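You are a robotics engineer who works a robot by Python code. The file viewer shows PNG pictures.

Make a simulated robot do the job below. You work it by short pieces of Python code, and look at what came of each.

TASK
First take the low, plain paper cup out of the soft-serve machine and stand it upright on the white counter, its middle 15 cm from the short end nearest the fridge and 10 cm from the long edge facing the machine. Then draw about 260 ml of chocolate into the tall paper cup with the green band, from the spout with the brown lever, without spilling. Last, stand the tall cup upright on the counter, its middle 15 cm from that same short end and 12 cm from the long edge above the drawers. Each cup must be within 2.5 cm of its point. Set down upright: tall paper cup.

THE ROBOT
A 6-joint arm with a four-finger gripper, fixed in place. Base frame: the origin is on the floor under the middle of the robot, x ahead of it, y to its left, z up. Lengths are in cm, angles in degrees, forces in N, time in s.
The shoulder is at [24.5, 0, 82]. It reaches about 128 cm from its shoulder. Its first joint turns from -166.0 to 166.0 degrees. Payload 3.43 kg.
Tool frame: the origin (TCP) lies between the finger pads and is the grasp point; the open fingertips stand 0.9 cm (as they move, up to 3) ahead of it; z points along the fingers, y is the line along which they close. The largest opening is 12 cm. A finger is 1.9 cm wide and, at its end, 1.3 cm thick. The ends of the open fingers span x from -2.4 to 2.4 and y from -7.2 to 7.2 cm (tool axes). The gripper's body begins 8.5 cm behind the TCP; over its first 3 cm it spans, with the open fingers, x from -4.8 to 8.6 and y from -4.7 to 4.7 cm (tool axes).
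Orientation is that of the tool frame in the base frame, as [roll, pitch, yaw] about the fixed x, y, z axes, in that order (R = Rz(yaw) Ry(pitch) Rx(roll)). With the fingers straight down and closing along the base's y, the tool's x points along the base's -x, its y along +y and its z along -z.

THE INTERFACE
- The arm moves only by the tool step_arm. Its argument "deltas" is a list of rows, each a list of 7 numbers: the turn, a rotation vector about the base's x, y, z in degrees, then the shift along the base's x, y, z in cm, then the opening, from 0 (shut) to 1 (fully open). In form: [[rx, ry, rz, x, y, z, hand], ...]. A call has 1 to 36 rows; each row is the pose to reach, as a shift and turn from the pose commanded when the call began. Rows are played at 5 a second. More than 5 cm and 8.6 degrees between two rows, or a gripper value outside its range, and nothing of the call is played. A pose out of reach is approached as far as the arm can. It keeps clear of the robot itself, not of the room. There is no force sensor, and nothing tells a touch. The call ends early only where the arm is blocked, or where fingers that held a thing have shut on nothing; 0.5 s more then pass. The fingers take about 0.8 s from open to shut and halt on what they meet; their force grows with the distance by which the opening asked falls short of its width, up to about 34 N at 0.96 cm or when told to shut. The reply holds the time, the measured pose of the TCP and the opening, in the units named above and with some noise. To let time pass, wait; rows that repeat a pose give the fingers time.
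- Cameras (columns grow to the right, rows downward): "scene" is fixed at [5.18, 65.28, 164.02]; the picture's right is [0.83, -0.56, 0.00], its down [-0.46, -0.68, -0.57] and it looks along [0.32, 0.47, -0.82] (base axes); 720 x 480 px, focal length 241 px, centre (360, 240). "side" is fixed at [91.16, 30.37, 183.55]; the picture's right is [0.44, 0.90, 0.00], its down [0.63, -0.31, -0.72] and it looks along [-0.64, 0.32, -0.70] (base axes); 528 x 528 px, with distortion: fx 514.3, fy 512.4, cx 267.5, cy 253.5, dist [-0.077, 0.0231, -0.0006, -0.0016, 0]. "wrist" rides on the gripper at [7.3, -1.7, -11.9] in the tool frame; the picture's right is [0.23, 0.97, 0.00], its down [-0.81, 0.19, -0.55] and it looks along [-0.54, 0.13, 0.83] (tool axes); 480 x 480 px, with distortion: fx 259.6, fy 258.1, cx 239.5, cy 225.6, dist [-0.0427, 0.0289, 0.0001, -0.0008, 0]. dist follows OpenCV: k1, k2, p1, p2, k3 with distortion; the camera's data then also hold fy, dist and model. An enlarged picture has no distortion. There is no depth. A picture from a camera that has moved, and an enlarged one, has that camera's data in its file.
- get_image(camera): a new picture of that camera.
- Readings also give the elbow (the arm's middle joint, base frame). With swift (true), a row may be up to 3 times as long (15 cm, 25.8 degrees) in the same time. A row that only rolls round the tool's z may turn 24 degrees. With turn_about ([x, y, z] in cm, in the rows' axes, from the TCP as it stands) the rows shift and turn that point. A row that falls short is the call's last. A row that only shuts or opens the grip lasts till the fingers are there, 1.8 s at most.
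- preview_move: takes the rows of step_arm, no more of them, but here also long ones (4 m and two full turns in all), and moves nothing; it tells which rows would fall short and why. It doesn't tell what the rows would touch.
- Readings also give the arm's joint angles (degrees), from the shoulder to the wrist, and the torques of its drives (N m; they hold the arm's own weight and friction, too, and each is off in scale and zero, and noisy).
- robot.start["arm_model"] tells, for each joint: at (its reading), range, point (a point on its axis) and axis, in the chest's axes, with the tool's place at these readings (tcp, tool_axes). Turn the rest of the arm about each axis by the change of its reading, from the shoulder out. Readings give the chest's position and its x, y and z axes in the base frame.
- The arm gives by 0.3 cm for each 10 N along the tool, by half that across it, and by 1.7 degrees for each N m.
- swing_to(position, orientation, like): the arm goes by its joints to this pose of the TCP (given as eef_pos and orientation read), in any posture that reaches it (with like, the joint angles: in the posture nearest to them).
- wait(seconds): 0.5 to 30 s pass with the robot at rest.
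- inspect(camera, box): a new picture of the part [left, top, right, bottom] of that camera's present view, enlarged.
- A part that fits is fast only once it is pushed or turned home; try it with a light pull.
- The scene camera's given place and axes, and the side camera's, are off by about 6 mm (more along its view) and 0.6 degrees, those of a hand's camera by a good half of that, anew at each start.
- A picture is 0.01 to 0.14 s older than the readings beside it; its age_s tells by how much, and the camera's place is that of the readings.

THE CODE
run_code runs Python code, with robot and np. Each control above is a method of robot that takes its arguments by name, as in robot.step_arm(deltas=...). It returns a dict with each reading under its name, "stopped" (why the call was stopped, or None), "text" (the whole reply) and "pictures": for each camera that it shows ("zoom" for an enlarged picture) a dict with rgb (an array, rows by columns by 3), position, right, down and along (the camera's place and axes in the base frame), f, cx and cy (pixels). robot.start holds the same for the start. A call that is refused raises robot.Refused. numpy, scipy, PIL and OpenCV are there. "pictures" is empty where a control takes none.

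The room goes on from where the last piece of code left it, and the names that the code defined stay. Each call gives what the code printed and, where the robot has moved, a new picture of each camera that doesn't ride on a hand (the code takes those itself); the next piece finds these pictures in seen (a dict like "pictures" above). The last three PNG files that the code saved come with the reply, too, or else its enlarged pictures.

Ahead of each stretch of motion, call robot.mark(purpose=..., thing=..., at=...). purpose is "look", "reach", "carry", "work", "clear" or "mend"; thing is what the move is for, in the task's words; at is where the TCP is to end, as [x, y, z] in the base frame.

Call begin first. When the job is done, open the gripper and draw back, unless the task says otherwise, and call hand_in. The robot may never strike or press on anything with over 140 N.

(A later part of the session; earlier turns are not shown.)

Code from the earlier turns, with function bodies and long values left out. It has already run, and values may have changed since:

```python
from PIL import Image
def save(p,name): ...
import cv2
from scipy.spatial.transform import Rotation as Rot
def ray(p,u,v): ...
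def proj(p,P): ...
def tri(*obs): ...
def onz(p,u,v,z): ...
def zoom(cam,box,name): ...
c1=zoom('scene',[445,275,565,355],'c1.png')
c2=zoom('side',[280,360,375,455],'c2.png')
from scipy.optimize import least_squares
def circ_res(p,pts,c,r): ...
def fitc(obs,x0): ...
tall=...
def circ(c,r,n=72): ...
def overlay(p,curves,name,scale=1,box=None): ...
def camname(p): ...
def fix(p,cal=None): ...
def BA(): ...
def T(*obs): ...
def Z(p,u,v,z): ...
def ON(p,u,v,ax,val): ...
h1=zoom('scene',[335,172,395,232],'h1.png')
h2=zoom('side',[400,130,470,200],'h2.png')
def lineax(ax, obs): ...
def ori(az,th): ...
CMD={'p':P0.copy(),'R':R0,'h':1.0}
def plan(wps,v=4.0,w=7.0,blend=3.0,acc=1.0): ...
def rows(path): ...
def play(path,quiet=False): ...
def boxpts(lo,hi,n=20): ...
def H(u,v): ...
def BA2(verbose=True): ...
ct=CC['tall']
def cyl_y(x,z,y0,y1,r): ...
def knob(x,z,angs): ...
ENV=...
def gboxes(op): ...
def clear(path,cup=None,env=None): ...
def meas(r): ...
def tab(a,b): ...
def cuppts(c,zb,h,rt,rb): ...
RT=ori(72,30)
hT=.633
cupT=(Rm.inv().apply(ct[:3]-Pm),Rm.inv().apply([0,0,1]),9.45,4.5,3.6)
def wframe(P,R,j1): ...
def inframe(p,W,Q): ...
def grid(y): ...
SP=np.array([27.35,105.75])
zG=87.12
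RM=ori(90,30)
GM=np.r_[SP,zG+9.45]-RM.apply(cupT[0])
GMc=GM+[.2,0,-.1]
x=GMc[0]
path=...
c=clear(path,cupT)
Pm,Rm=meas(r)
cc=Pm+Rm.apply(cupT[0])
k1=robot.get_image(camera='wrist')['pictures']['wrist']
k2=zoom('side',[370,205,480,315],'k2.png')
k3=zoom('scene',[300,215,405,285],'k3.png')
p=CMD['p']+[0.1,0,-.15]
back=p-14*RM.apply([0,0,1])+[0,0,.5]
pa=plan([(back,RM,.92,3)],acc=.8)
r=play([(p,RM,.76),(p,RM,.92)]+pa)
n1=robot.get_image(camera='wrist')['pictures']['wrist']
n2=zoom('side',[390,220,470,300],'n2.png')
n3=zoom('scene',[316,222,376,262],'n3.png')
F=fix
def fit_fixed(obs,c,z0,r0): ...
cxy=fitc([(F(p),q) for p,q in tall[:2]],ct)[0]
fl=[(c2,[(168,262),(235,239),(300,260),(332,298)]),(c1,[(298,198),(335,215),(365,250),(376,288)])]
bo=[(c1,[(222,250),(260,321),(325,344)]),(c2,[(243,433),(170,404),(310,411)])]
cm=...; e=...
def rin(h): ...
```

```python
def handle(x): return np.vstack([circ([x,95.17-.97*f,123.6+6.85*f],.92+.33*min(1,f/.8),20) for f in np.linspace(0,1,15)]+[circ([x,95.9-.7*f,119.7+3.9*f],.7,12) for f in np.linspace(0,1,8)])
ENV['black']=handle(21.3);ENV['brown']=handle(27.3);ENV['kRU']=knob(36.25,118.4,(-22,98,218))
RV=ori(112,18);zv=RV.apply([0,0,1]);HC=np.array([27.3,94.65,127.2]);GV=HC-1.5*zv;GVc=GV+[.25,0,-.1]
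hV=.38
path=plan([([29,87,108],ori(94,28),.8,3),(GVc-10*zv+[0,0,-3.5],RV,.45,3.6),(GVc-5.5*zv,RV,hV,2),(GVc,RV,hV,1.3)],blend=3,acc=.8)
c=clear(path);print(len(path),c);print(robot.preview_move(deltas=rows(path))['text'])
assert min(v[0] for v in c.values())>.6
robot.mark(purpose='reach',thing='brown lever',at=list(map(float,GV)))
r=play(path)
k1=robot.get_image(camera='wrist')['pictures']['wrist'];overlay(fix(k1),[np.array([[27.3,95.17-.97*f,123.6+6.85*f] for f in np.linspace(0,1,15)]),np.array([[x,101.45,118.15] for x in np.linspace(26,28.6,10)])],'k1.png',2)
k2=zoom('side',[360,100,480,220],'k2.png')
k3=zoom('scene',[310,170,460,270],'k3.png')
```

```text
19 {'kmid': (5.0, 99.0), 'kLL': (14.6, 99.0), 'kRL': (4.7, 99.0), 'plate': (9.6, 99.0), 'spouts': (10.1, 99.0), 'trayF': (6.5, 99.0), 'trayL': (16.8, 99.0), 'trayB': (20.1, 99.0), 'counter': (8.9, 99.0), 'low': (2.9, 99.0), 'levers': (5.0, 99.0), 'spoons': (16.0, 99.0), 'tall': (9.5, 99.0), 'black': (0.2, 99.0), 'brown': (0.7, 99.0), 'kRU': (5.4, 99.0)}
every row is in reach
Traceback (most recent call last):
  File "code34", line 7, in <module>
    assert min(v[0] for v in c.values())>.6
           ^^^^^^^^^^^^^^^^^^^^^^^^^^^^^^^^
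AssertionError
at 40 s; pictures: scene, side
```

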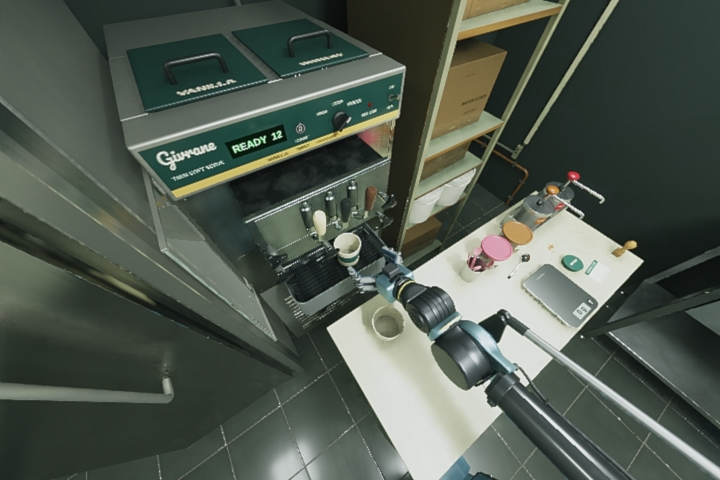

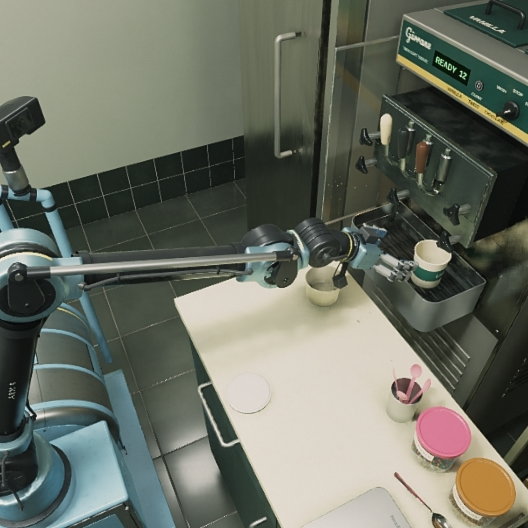

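```python
def gboxes(op):
    yM=op/2+1.31;zM=-9.06+np.sqrt(5.37**2-(yM-3.09)**2);zt=zM+6.6
    B=[([-2.5,-4.7,-15],[2.5,4.7,-8.3]),([-4.8,-1.8,-14.5],[-2.4,1.8,-9.3]),([2,-3.2,-15.5],[9.3,0,-11]),([-3.7,-3.7,-20],[3.7,3.7,-14]),([-4.5,-6,-29],[4.5,6,-20])]
    for s in(-1,1):
        ys=sorted([s*op/2,s*(yM+.8)]);B.append(([-2.4,ys[0],zM-.9],[2.4,ys[1],zt-2.5]))
        ys=sorted([s*op/2,s*(op/2+1.3)]);B.append(([-2.4,ys[0],zM],[2.4,ys[1],zt]))
        for f in(.25,.5,.75):
            y=3.09+f*(yM-3.09);z=-9.06+f*(zM+9.06);B.append(([-2.4,s*y-.9,z-.9],[2.4,s*y+.9,z+.9]))
    return B
GVc=GV+[.3,0,-.1]
path=plan([([29,87,108],ori(94,28),.8,3),(GVc-10*zv+[0,0,-3.5],RV,.45,3.6),(GVc-5.5*zv,RV,hV,2),(GVc,RV,hV,1.3)],blend=3,acc=.8)
c=clear(path);print(len(path),c)
assert min(v[0] for v in c.values())>=.6
robot.mark(purpose='reach',thing='brown lever',at=list(map(float,GV)))
r=play(path)
k1=robot.get_image(camera='wrist')['pictures']['wrist'];overlay(fix(k1),[np.array([[27.3,95.17-.97*f,123.6+6.85*f] for f in np.linspace(0,1,15)]),np.array([[x,101.45,118.15] for x in np.linspace(26,28.6,10)])],'k1.png',2)
k2=zoom('side',[360,100,480,220],'k2.png')
k3=zoom('scene',[310,170,460,270],'k3.png')
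```

```text
19 {'kmid': (5.2, 99.0), 'kLL': (14.7, 99.0), 'kRL': (4.7, 99.0), 'plate': (9.6, 99.0), 'spouts': (10.1, 99.0), 'trayF': (6.5, 99.0), 'trayL': (17.6, 99.0), 'trayB': (20.1, 99.0), 'counter': (8.9, 99.0), 'low': (2.9, 99.0), 'levers': (5.0, 99.0), 'spoons': (16.0, 99.0), 'tall': (9.5, 99.0), 'black': (1.1, 99.0), 'brown': (0.6, 99.0), 'kRU': (5.9, 99.0)}
t: 43.9
eef_pos: [27.8, 93.36, 127.66]
orientation: [179.4, 72.2, -68.6]
opening: 4.49
joint angles: [-81.9, 22.5, 0.0, 80.0, 56.7, 34.6, -62.1]
joint torques: [1.51, -40.07, 1.32, -22.79, 1.33, -1.0, 0.01]
elbow: [27.33, 18.64, 128.24]
joints allow a turn about the tool's z of: [230.0, -110.0]
chest position: [25.65, -0.06, 81.64]
chest axes: [[0.9999, 0.0, -0.0132], [0.0, 1.0, -0.0002], [0.0132, 0.0002, 0.9999]] 
cmd [ 28.13  93.33 127.56] [180.  72. -68.] stopped None
at 44 s; pictures: scene, side, k1.png, k2.png, k3.png
```

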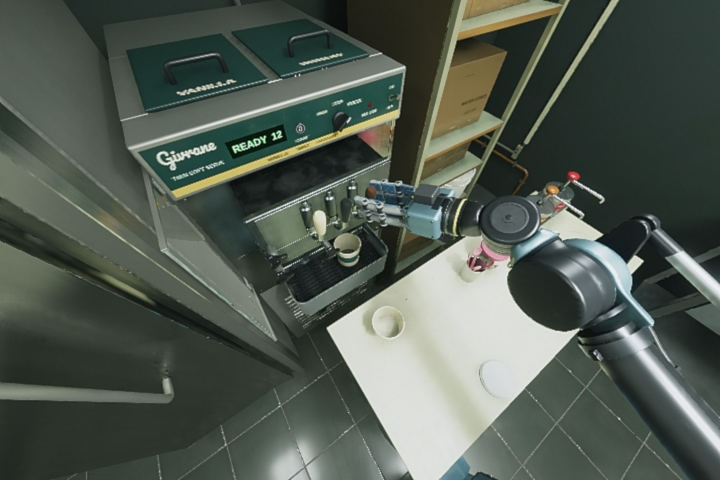

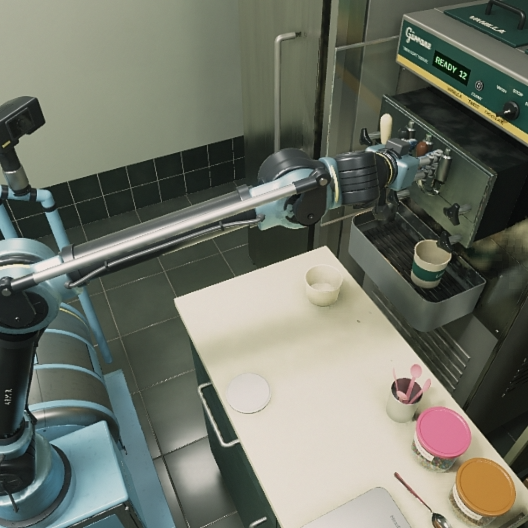

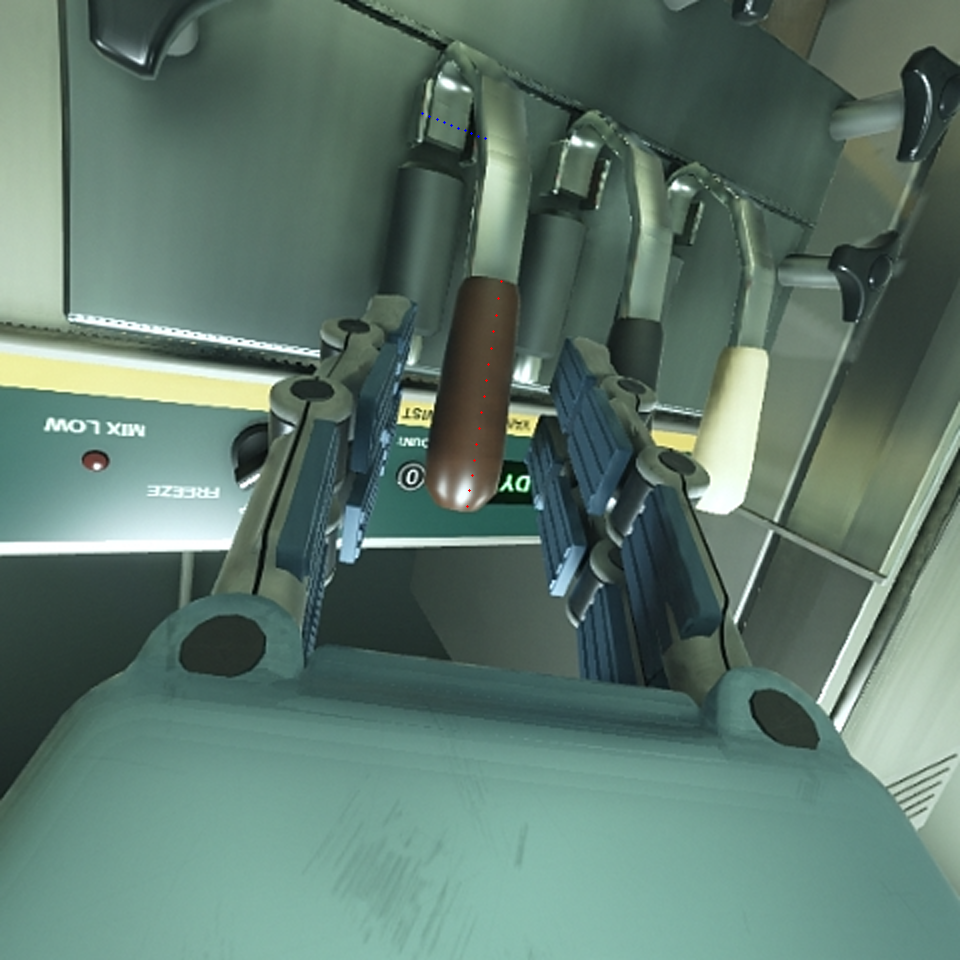

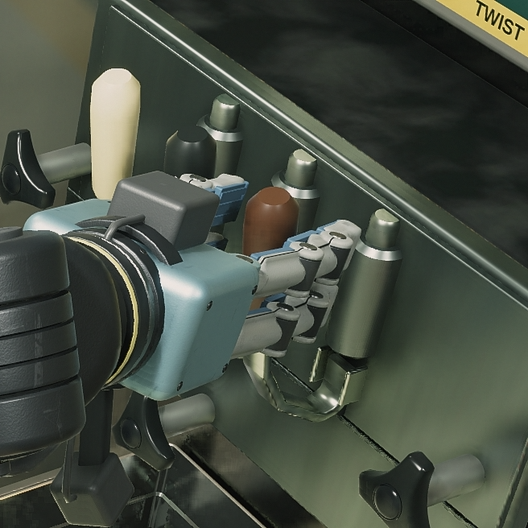

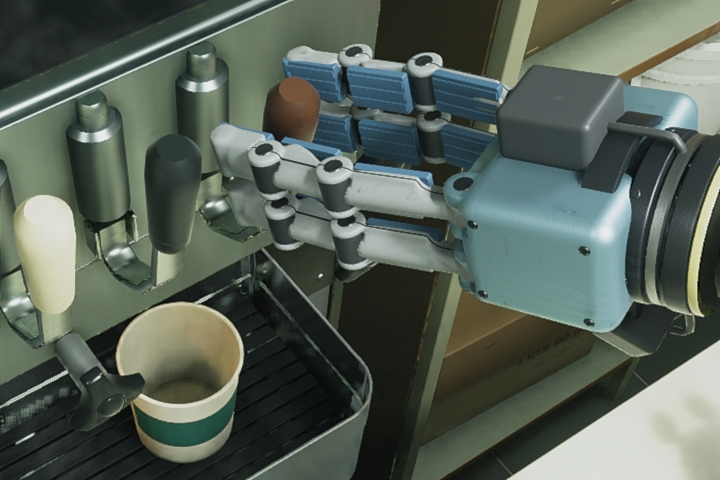

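```python
import time
hG=.12;p=CMD['p']+[.1,0,0]
r=play([(p,RV,.25),(p,RV,hG)])
LP0=p.copy();Pm0,Rm0=meas(r);PIV=np.array([27.3,101.45,118.15])
def lev(phi):
    Q=Rot.from_euler('x',phi,degrees=True);return (PIV+Q.apply(LP0-PIV),Q*RV,hG)
print(robot.preview_move(deltas=rows([lev(a) for a in range(5,50,5)]))['text'])
print(clear([lev(a) for a in range(5,50,5)]))
BS=[316,222,376,262];BD=[390,220,470,300]
def rr(d): return 4.2-(4.2-3.62)*d/8.72
def vol(d):
    h=8.72-d;r_=rr(d);return np.pi*h/3*(3.62**2+3.62*r_+r_*r_)
DD=np.arange(.5,8.7,.05)
def samp(p,X):
    uv=proj(fix(p),X).astype(np.float32);im=cv2.blur(p['rgb'],(3,3))
    return cv2.remap(im,uv[:,:1].copy(),uv[:,1:].copy(),cv2.INTER_LINEAR)[:,0].astype(float)
AZ=61+np.array([-40,-32,-24,24,32,40])
WALL=np.vstack([np.c_[cm[0]+rr(DD)*np.cos(np.radians(a)),cm[1]+rr(DD)*np.sin(np.radians(a)),cm[2]-DD] for a in AZ])
STR=np.array([[27.33,105.75,z] for z in np.arange(93,101,.5)])
t0=time.time();ref=robot.inspect(camera='scene',box=BS);print(ref.keys(),ref['text'],time.time()-t0);ref=ref['pictures']['zoom']
refW=samp(ref,np.vstack([WALL,STR]))
def level(p):
    q=samp(p,np.vstack([WALL,STR]))[:,1]/refW[:,1];W=q[:len(WALL)].reshape(len(AZ),-1);g=np.median(W[:,:10]);ds=[]
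    for w in W/g:
        k=np.where(np.convolve(w<.68,np.ones(4),'valid')>=4)[0];ds.append(DD[k[0]] if len(k) else 8.72)
    return np.round(ds,2),float(np.mean(q[len(WALL):]/g<.7))
t0=time.time();z=zoom('scene',BS,'k3.png');print(level(z),time.time()-t0,vol(3.0))
k1=robot.get_image(camera='wrist')['pictures']['wrist'];save(k1,'k1.png')
k2=zoom('scene',[330,170,420,230],'k2.png')
```

```text
t: 44.5
eef_pos: [27.87, 93.35, 127.74]
orientation: [-178.5, 72.1, -66.4]
opening: 2.27
joint angles: [-81.9, 22.4, 0.0, 80.1, 56.7, 34.5, -62.8]
joint torques: [3.45, -39.93, 1.23, -22.56, 1.6, -1.42, 0.34]
elbow: [27.2, 18.98, 128.26]
joints allow a turn about the tool's z of: [230.0, -110.0]
chest position: [25.64, -0.06, 81.64]
chest axes: [[0.9999, 0.0, -0.0131], [0.0, 1.0, -0.0001], [0.0131, 0.0001, 0.9999]] 
cmd [ 28.23  93.33 127.56] [180.  72. -68.] stopped None
every row is in reach
{'kmid': (10.6, 99.0), 'kLL': (20.9, 99.0), 'kRL': (9.1, 99.0), 'plate': (14.3, 99.0), 'spouts': (15.7, 99.0), 'trayF': (17.9, 99.0), 'trayL': (32.1, 99.0), 'trayB': (31.1, 99.0), 'counter': (11.7, 99.0), 'low': (10.2, 99.0), 'levers': (2.2, 99.0), 'spoons': (8.5, 99.0), 'tall': (20.5, 99.0), 'black': (2.6, 99.0), 'brown': (0.0, 99.0), 'kRU': (6.3, 99.0)}
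dict_keys(['stopped', 'text', '12.00 times; it has an f, cx and cy of its own', 'pictures']) 12.00 times; it has an f, cx and cy of its own 0.5571269989013672
(array([8.72, 8.72, 8.72, 8.72, 8.72, 8.72]), 0.0) 0.3679690361022949 261.1011776052205
at 45 s; pictures: scene, side, k3.png, k1.png, k2.png
```

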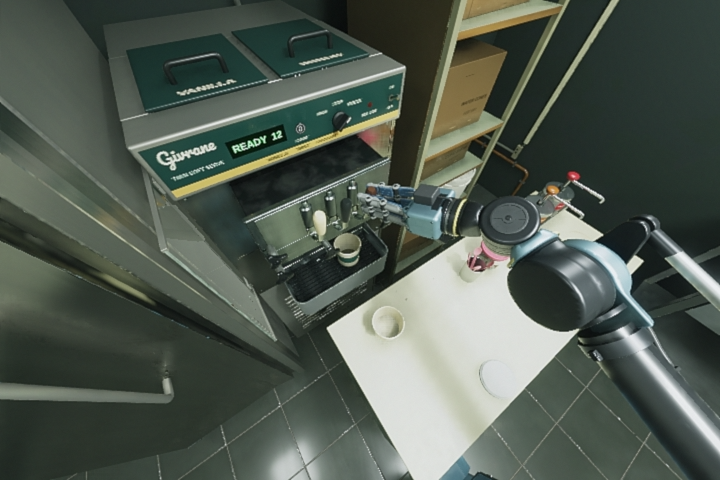

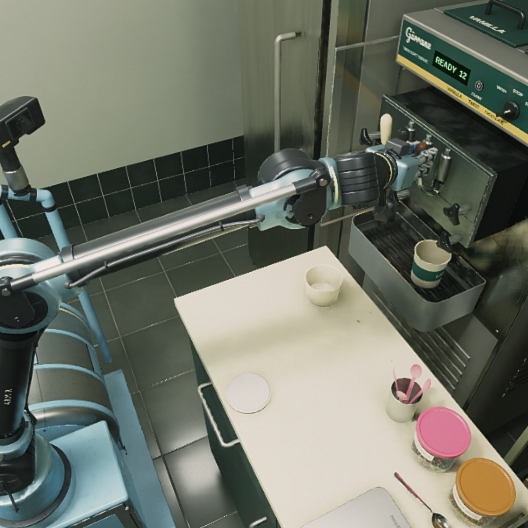

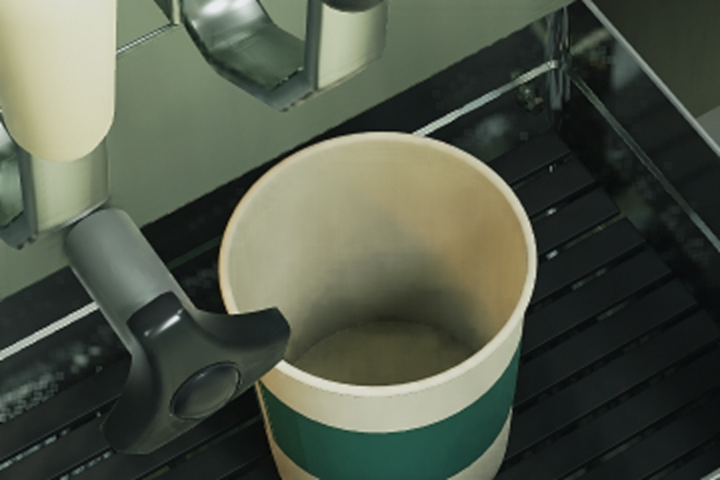

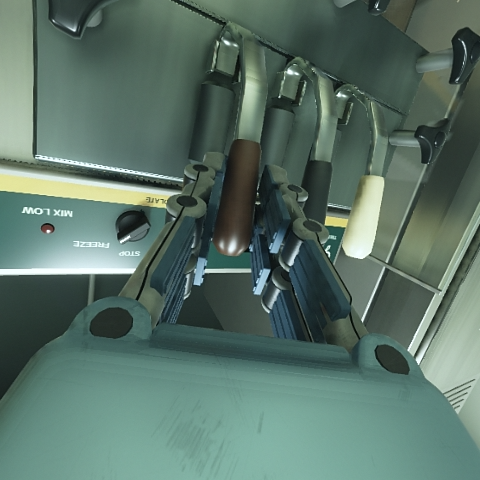

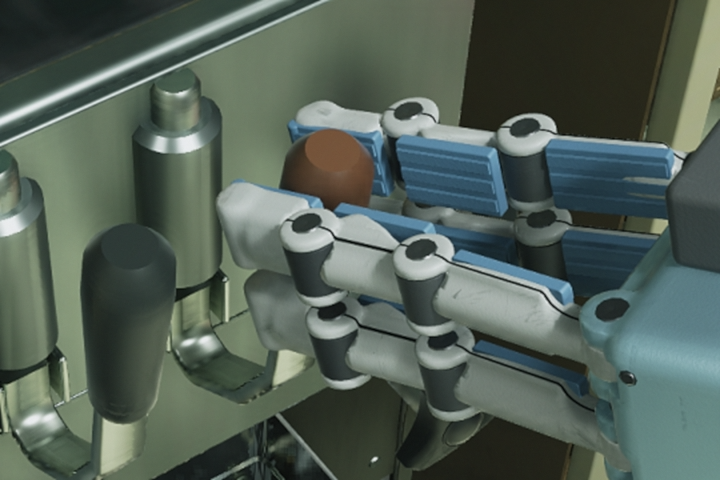

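```python
def level(p):
    s=samp(p,np.vstack([WALL,STR]));b=((s[:,1]/refW[:,1]<.66)&(s[:,0]/np.maximum(s[:,1],1)>1.1))|(s[:,0]/np.maximum(s[:,1],1)>1.35)
    ds=[]
    for w in b[:len(WALL)].reshape(len(AZ),-1):
        k=np.where(np.convolve(w,np.ones(4),'valid')>=4)[0];ds.append(DD[k[0]] if len(k) else 8.72)
    return np.round(ds,2),float(np.mean(b[len(WALL):]))
PHI=[0.]
def turn(to,step=4.):
    n=max(1,int(np.ceil(abs(to-PHI[0])/step)));a=np.linspace(PHI[0],to,n+1)[1:]
    path=[lev(x) for x in a];r=robot.step_arm(deltas=rows(path));CMD.update(p=path[-1][0],R=path[-1][1],h=hG);PHI[0]=to
    d=np.array(r['eef_pos'])-PIV;d0=Pm0-PIV
    print('turn',to,'t',r['t'],'wall',round(time.time()-T0,2),'meas',round(np.degrees(np.arctan2(d[2],d[1])-np.arctan2(d0[2],d0[1])),1),'err',(np.array(r['eef_pos'])-CMD['p']).round(2),r['opening'],r['joint torques'],r['stopped'])
    return r
LOG=[]
def look():
    z=robot.inspect(camera='scene',box=BS)['pictures']['zoom'];ds,st=level(z);t=time.time()-T0;V=vol(np.median(ds));LOG.append((t,PHI[0],ds,st,V,z));print(round(t,2),PHI[0],ds,round(st,2),round(V));return t,ds,st,V
robot.mark(purpose='work',thing='brown lever',at=list(map(float,lev(18)[0])))
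T0=time.time();ts=None
try:
    r=turn(16);tl=time.time()-T0
    while not r['stopped']:
        t,ds,st,V=look()
        if ts is None and (st>.3 or V>15): ts=t
        if ts is None:
            if t-tl>.7:
                if PHI[0]>=31: break
                r=turn(PHI[0]+5,5);tl=time.time()-T0
            continue
        if V>=150 or V+V/max(t-ts+.7,.7)*1.3>=200: break
        if t-ts>3.5 and (V<15 or np.ptp(ds)>1.2): break
        if t-ts>12: break
finally:
    robot.mark(purpose='work',thing='brown lever',at=list(map(float,LP0)))
    r=turn(0,5.5)
for i in range(3): look()
idx=np.linspace(0,len(LOG)-1,min(8,len(LOG))).astype(int);ims=[LOG[i][5]['rgb'][60:420,200:560] for i in idx]
while len(ims)<8: ims.append(ims[-1]*0)
Image.fromarray(np.vstack([np.hstack(ims[:4]),np.hstack(ims[4:])])).save('seq.png')
k2=zoom('side',BD,'k2.png');k3=zoom('scene',[210,110,450,270],'k3.png')
```

```text
turn 16 t 45.9 wall 5.12 meas 15.9 err [-0.25  0.01  0.17] 2.32 [-0.51, -39.41, 1.35, -21.42, 0.92, 0.94, 0.36] None
8.56 16 [8.72 8.72 8.72 8.72 8.72 8.72] 0.94 0
11.5 16 [8.72 8.72 8.72 8.72 8.72 8.72] 1.0 0
14.63 16 [8.72 8.72 8.72 8.72 8.72 8.72] 1.0 0
turn 0 t 49.4 wall 23.33 meas 0.2 err [-0.32  0.04  0.09] 2.32 [0.01, -40.02, 1.29, -22.06, 1.94, -0.27, 0.44] None
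25.47 0 [8.72 8.72 8.72 8.72 8.72 8.72] 0.0 0
27.86 0 [8.72 8.72 8.72 8.72 8.72 8.72] 0.0 0
30.51 0 [8.72 8.72 8.72 8.72 8.72 8.72] 0.0 0
at 51 s; pictures: scene, side, seq.png, k2.png, k3.png
```

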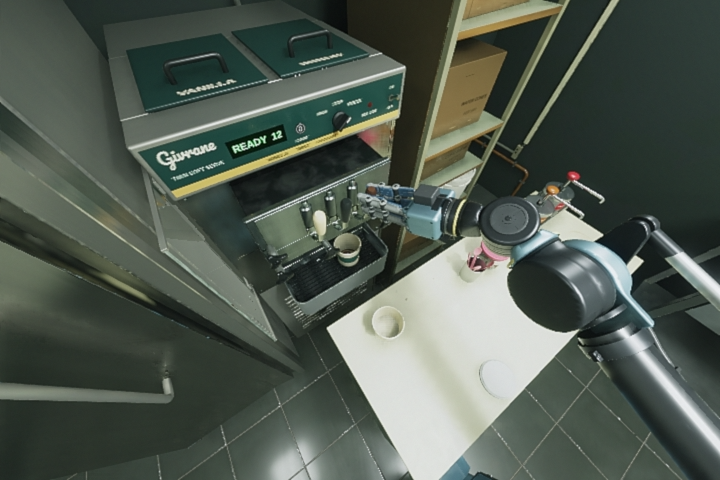

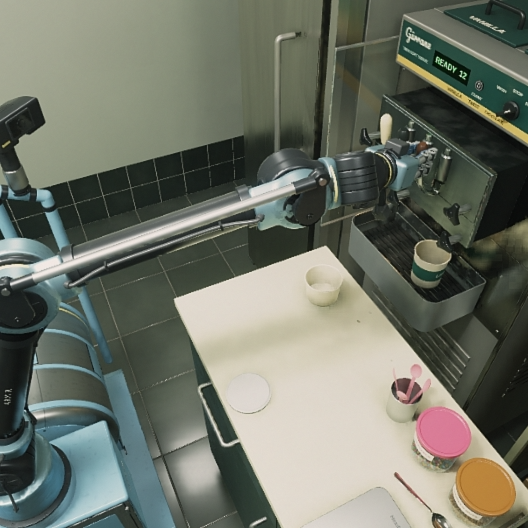

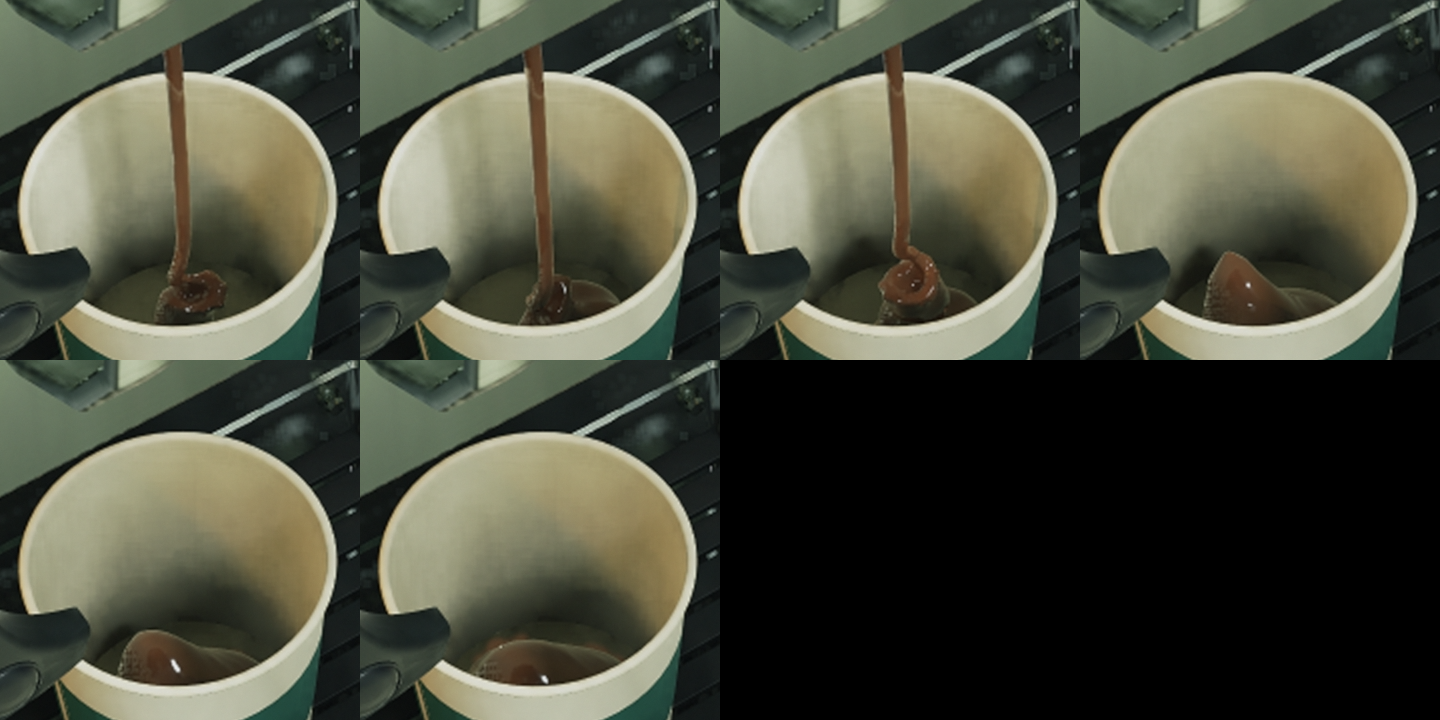

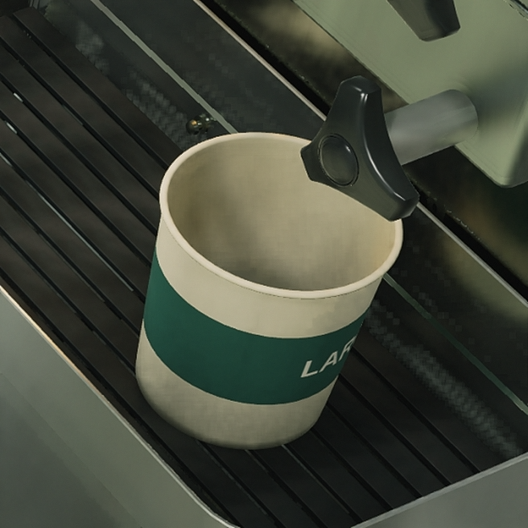

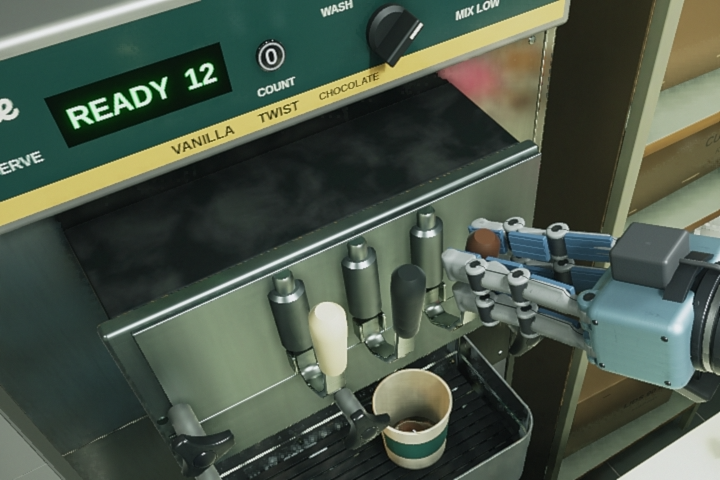

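```python
z=zoom('scene',BS,'k3.png');overlay(fix(z),[circ([*cm[:2],cm[2]-8.72],3.62)],'k3.png',2);print(level(z))
for v in range(290,385,8): print(v,z['rgb'][v-1:v+2,378:384].mean((0,1)).round(),z['rgb'][v-1:v+2,438:444].mean((0,1)).round(),ref['rgb'][v-1:v+2,378:384].mean((0,1)).round())
s=samp(LOG[2][5],WALL).reshape(6,-1,3);print(s[:,::20].astype(int).tolist())
```

```text
(array([8.72, 8.72, 8.72, 8.72, 8.72, 8.72]), 0.0)
290 [60. 64. 49.] [57. 59. 44.] [83. 86. 65.]
298 [54. 57. 43.] [46. 49. 37.] [71. 73. 55.]
306 [46. 48. 36.] [43. 47. 36.] [60. 62. 45.]
314 [33. 34. 27.] [41. 44. 34.] [44. 46. 33.]
322 [34. 36. 26.] [37. 40. 31.] [41. 43. 30.]
330 [37. 39. 28.] [40. 43. 32.] [52. 54. 36.]
338 [41. 44. 28.] [46. 48. 35.] [69. 70. 46.]
346 [68. 60. 43.] [68. 56. 38.] [74. 75. 50.]
354 [56. 47. 33.] [73. 73. 52.] [75. 76. 51.]
362 [60. 48. 32.] [54. 48. 34.] [76. 77. 51.]
370 [60. 48. 32.] [51. 45. 29.] [77. 78. 52.]
378 [147. 146. 141.] [214. 214. 199.] [75. 75. 50.]
[[[166, 156, 113], [160, 149, 107], [149, 135, 95], [134, 120, 79], [118, 106, 66], [101, 91, 57], [69, 67, 45], [42, 44, 31], [34, 37, 27]], [[170, 163, 121], [170, 161, 120], [160, 149, 108], [148, 137, 99], [128, 116, 80], [97, 91, 62], [64, 65, 47], [49, 51, 37], [28, 30, 22]], [[178, 172, 134], [174, 167, 128], [159, 150, 112], [149, 140, 103], [135, 127, 94], [90, 89, 64], [65, 68, 49], [51, 54, 39], [42, 46, 33]], [[160, 158, 124], [158, 158, 124], [144, 144, 113], [133, 133, 105], [120, 121, 96], [109, 112, 89], [77, 79, 62], [39, 42, 32], [23, 25, 18]], [[166, 167, 134], [170, 170, 139], [161, 161, 132], [150, 150, 120], [131, 133, 106], [116, 119, 95], [94, 98, 78], [54, 59, 47], [24, 27, 19]], [[176, 177, 150], [173, 175, 147], [170, 172, 145], [164, 166, 137], [144, 146, 118], [126, 129,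 105], [107, 112, 90], [64, 68, 54], [36, 38, 29]]]
at 51 s; pictures: k3.png
```

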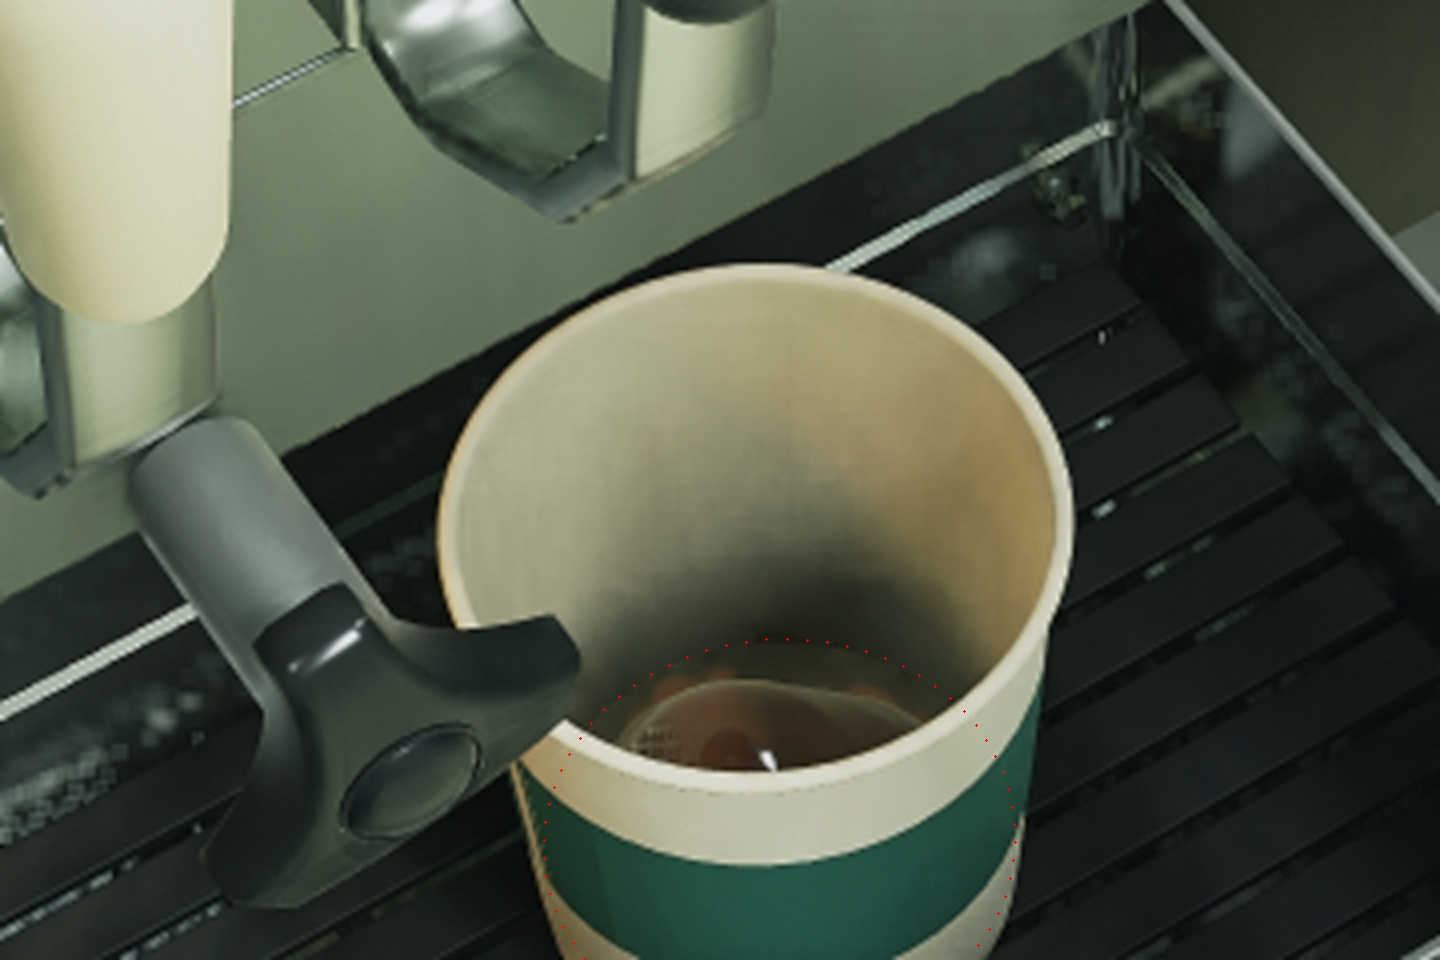

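```python
DW=np.r_[np.tile(DD,len(AZ)),np.zeros(len(STR))]
def level(p):
    s=samp(p,np.vstack([WALL,STR]));q=s[:,1]/refW[:,1];rg=s[:,0]/np.maximum(s[:,1],1)
    b=((q<.7)&(rg>1.12))|(rg>1.3)|((rg>1.15)&(s[:,1]<65))|((q<.45)&(DW<5.5))
    ds=[]
    for w in b[:len(WALL)].reshape(len(AZ),-1):
        k=np.where(np.convolve(w,np.ones(4),'valid')>=4)[0];ds.append(DD[k[0]] if len(k) else 8.72)
    return np.round(ds,2),float(np.mean(b[len(WALL):]))
print([level(l[5])[0].min() for l in LOG])
LOG1=LOG[:];LOG.clear();T0=time.time();DT=.56
robot.mark(purpose='work',thing='brown lever',at=list(map(float,lev(25)[0])))
try:
    r=turn(25,5);Vs=[];ok=False
    while not r['stopped'] and len(Vs)<60:
        t,ds,st,V=look();Vs.append(V);n=len(Vs)
        Q=max(np.polyfit(np.arange(min(n,6))*DT,Vs[-6:],1)[0] if n>2 else 0,(V-15)/(n*DT+.8))
        if V+Q*2.5>=228: ok=True;break
        if n>=10 and (V<18 or V-Vs[-7]<8): break
    print('Q',Q,'ok',ok)
    if ok and V+Q*2.5<250:
        r=turn(16.5,4.5);V2=[]
        while not r['stopped'] and len(V2)<18:
            t,ds,st,V=look();V2.append(V)
            if V>=244: break
finally:
    robot.mark(purpose='work',thing='brown lever',at=list(map(float,LP0)))
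    r=turn(0,5.5)
for i in range(5): look()
idx=np.linspace(0,len(LOG)-1,12).astype(int);ims=[LOG[i][5]['rgb'][60:420,200:560] for i in idx];print(idx)
Image.fromarray(np.vstack([np.hstack(ims[i:i+4]) for i in(0,4,8)])).save('seq.png')
k2=zoom('side',BD,'k2.png');overlay(fix(k2),[circ([*cm[:2],cm[2]-3.02],rr(3.02))],'k2.png',2)
k3=zoom('scene',BS,'k3.png');overlay(fix(k3),[circ([*cm[:2],cm[2]-3.02],rr(3.02))],'k3.png',2)
```

```text
[np.float64(8.72), np.float64(8.72), np.float64(8.72), np.float64(8.72), np.float64(8.72), np.float64(8.72)]
turn 25 t 52.5 wall 4.51 meas 25.0 err [-0.33 -0.04  0.17] 2.29 [1.29, -36.97, 1.48, -18.87, 0.83, 0.67, 0.12] None
7.24 25 [5.3  8.72 8.72 8.72 8.72 8.72] 1.0 0
10.93 25 [5.15 8.72 8.72 8.72 8.72 8.72] 0.94 0
14.95 25 [4.3  8.72 8.72 8.72 8.72 8.72] 0.94 0
19.28 25 [3.9  8.72 8.72 7.95 8.72 8.72] 1.0 0
23.23 25 [3.95 8.72 8.72 8.72 8.72 8.72] 0.94 0
28.05 25 [3.8  8.72 8.72 7.1  5.2  5.2 ] 1.0 111
32.24 25 [3.8  8.72 8.72 8.05 7.55 7.7 ] 1.0 35
36.53 25 [3.95 7.8  7.65 7.15 5.3  5.15] 0.94 107
41.05 25 [3.95 6.95 7.05 7.25 4.3  4.85] 0.88 122
Q 43.77639040843984 ok True
turn 16.5 t 58.9 wall 49.69 meas 15.8 err [-0.43 -0.03  0.36] 2.34 [0.79, -39.14, 1.44, -21.64, 1.2, 0.59, 0.31] None
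53.24 16.5 [3.7  5.85 5.95 4.9  5.   5.25] 0.94 158
58.04 16.5 [3.6  5.   5.6  4.85 4.25 4.75] 1.0 173
62.95 16.5 [3.35 4.25 5.35 4.55 4.65 4.65] 0.94 183
67.74 16.5 [3.4  4.25 5.05 4.9  4.55 4.8 ] 1.0 179
72.26 16.5 [3.35 4.25 4.85 4.65 4.7  4.7 ] 0.94 179
77.7 16.5 [2.8  4.05 4.55 4.5  4.05 4.5 ] 1.0 198
83.27 16.5 [3.2  4.1  4.35 4.35 4.4  3.95] 1.0 201
89.33 16.5 [3.   4.05 4.2  4.2  4.05 4.1 ] 1.0 208
94.76 16.5 [2.9  3.9  3.95 3.95 3.9  3.95] 1.0 215
100.76 16.5 [2.95 3.75 3.7  3.7  3.85 3.85] 0.94 225
106.06 16.5 [2.85 3.5  3.55 3.65 3.6  3.65] 1.0 232
111.1 16.5 [2.5  3.4  3.45 3.45 3.45 3.5 ] 1.0 239
116.79 16.5 [2.75 3.2  3.25 3.35 3.3  3.35] 1.0 247
turn 0 t 67.7 wall 127.68 meas 0.9 err [-0.26 -0.06 -0.04] 2.34 [-1.92, -40.37, 1.38, -24.25, 2.56, -0.94, 0.51] None
130.1 0 [2.   2.25 2.65 2.9  2.9  2.9 ] 0.69 272
133.17 0 [2.35 2.45 2.55 2.75 2.75 2.7 ] 0.88 280
135.97 0 [2.15 2.35 2.3  2.65 2.65 2.6 ] 0.88 288
136.33 0 [2.2  2.25 2.25 2.6  2.65 2.6 ] 0.88 290
136.68 0 [2.15 2.35 2.25 2.6  2.65 2.6 ] 0.88 288
[ 0  2  4  7  9 11 14 16 18 21 23 26]
at 69 s; pictures: scene, side, seq.png, k2.png, k3.png
```

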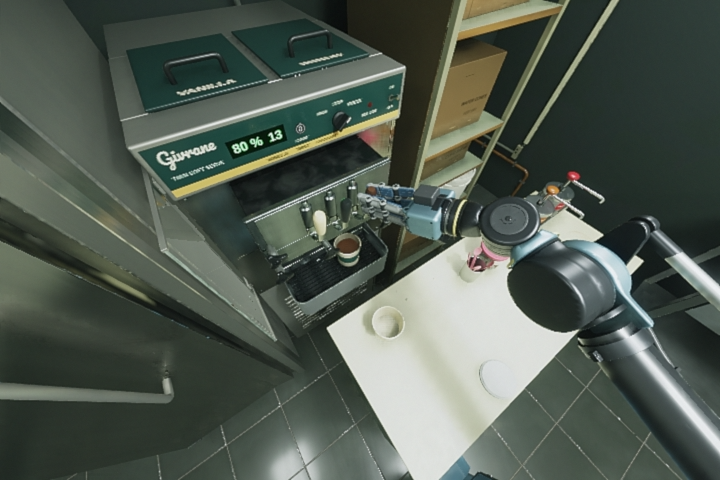

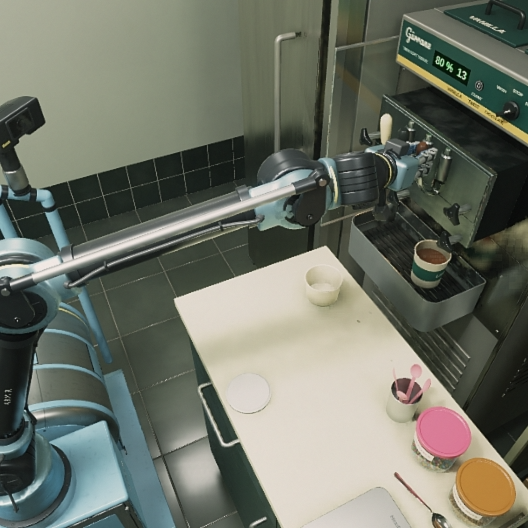

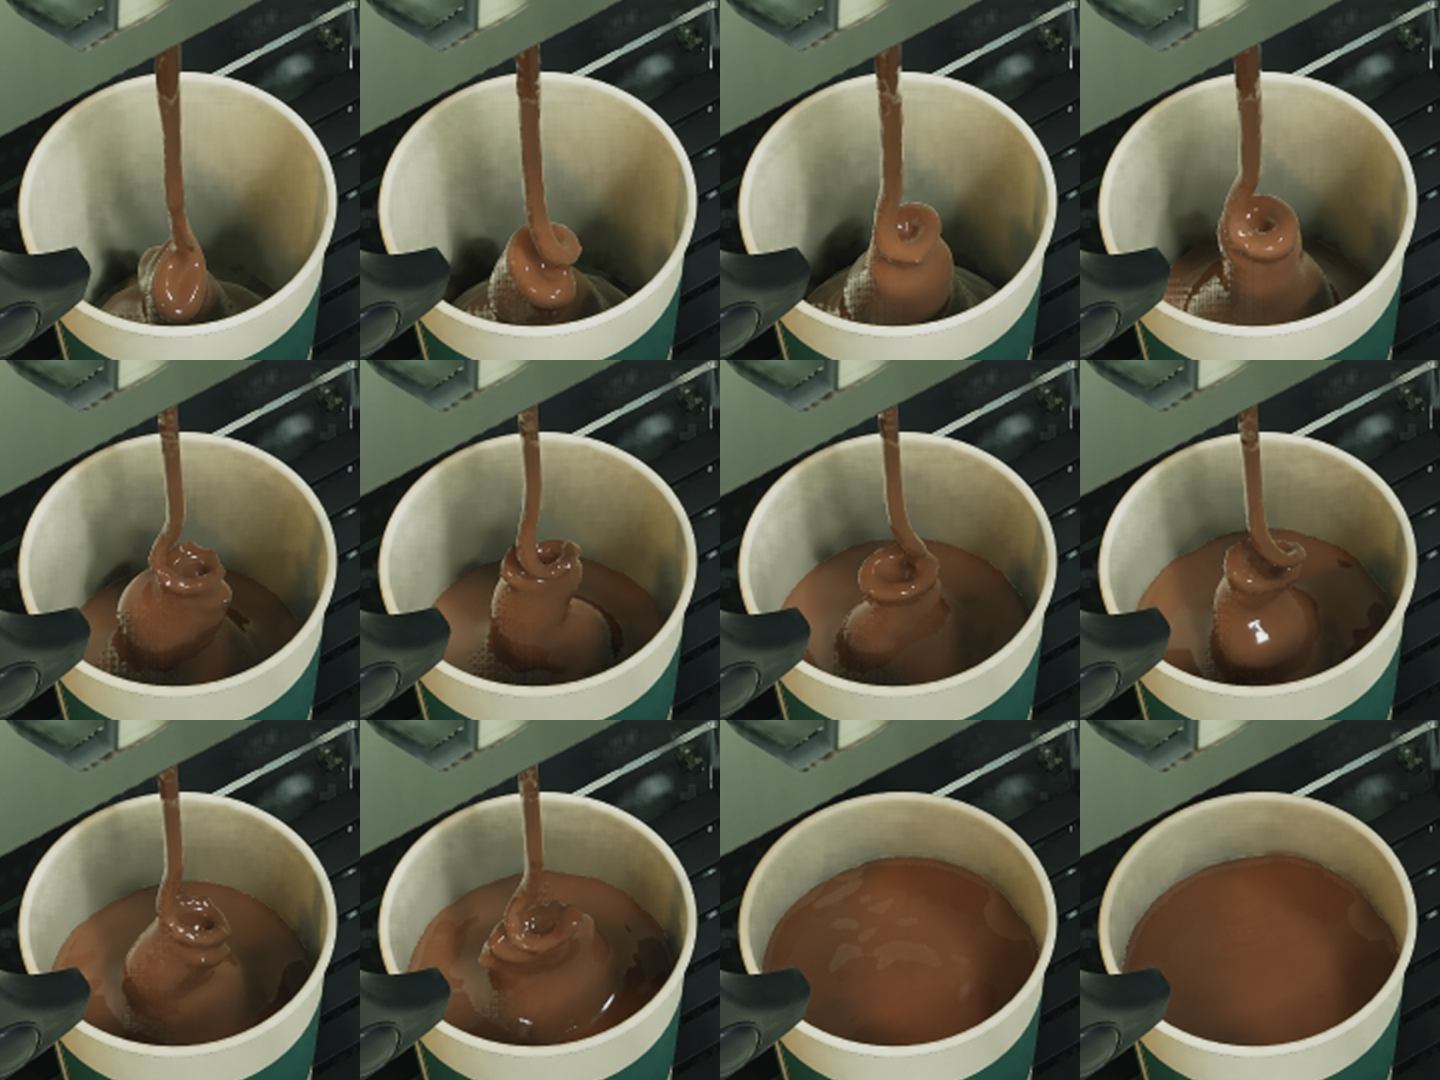

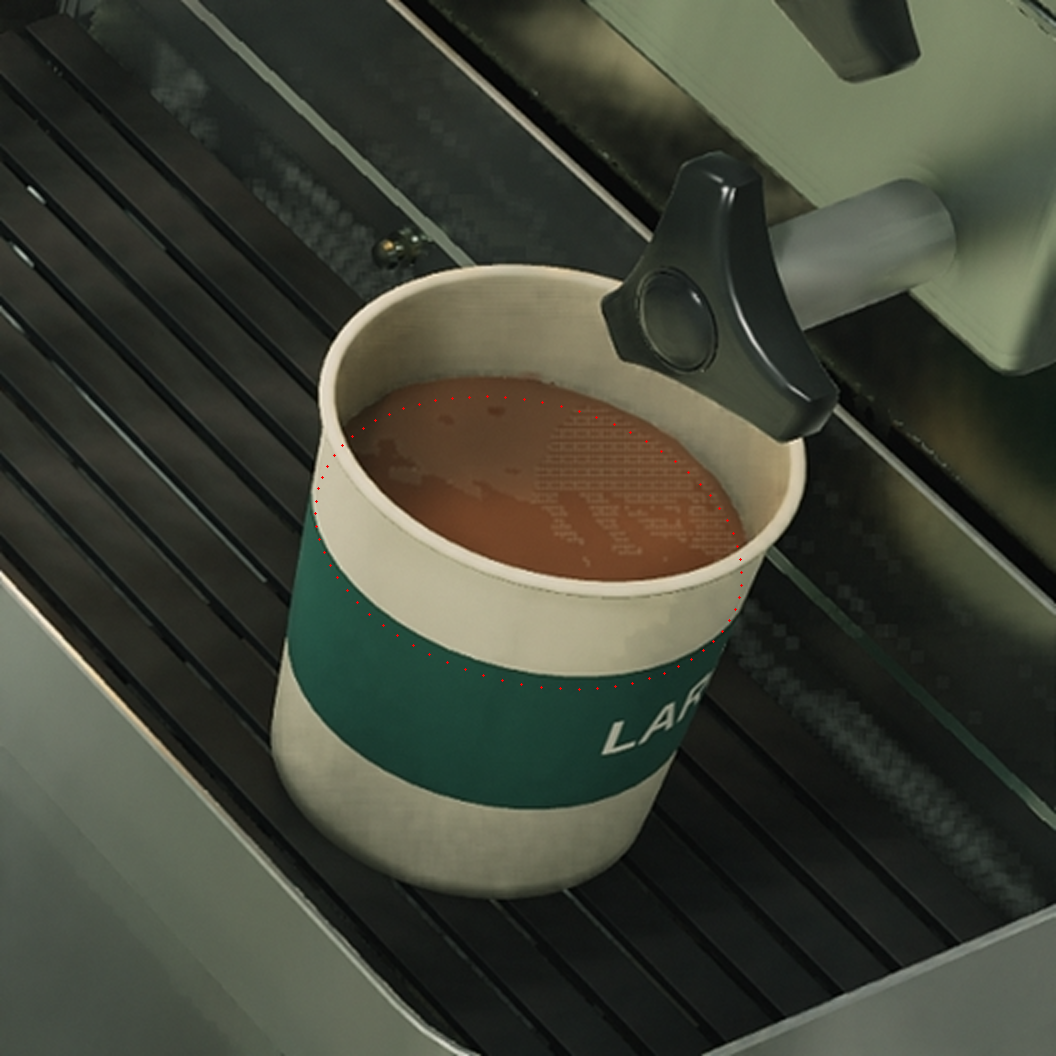

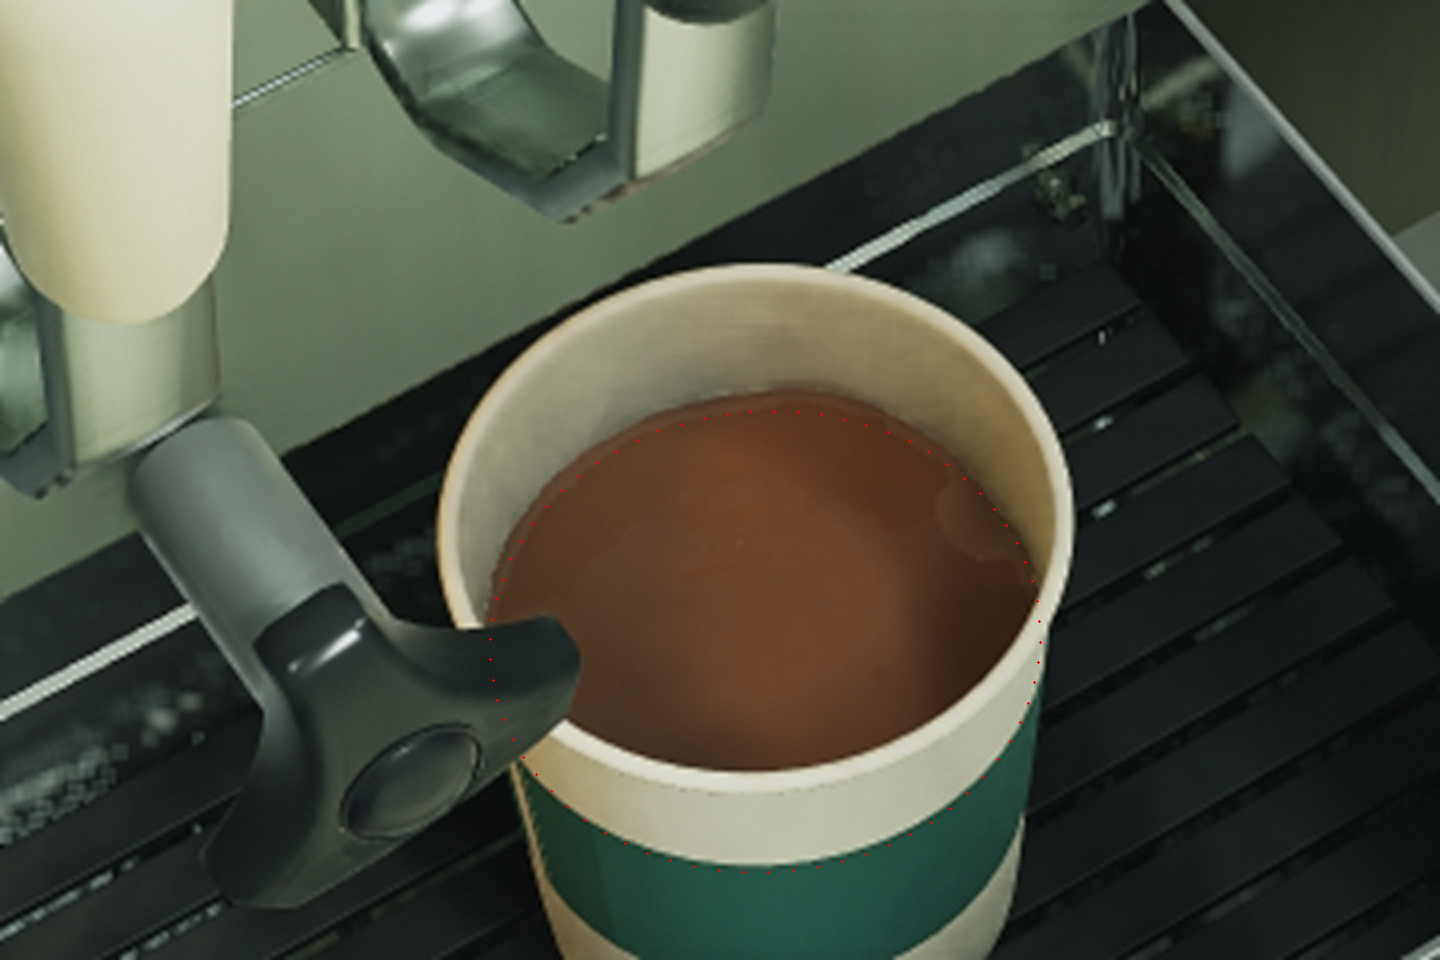

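```python
def depth(p,u,v):
    o,d=ray(fix(p),u,v);D=np.arange(0.3,8,.01);X=o+np.outer((cm[2]-D-o[2])/d[2],d);f=np.hypot(*(X[:,:2]-cm[:2]).T)-rr(D)
    k=np.where((f[:-1]<0)&(f[1:]>=0))[0];return round(D[k[0]],2)
dd=[depth(k3,*H(u,v)) for u,v in[(780,392),(660,408),(550,484),(900,417),(985,492)]]+[depth(k2,*H(u,v)) for u,v in[(490,376),(400,390),(600,400),(690,458)]]
print(dd,vol(np.mean(dd)))
q1=zoom('scene',[335,172,395,232],'q1.png');q2=zoom('side',[400,130,470,200],'q2.png')
Image.fromarray(np.hstack([h1['rgb'][:,200:560],q1['rgb'][:,200:560]])).save('q1.png')
Image.fromarray(np.hstack([h2['rgb'],q2['rgb']])).save('q2.png')
```

```text
[np.float64(2.58), np.float64(2.51), np.float64(2.64), np.float64(2.53), np.float64(2.88), np.float64(2.5), np.float64(2.48), np.float64(2.58), np.float64(2.7)] 281.34602805834805
at 69 s; pictures: q1.png, q2.png
```

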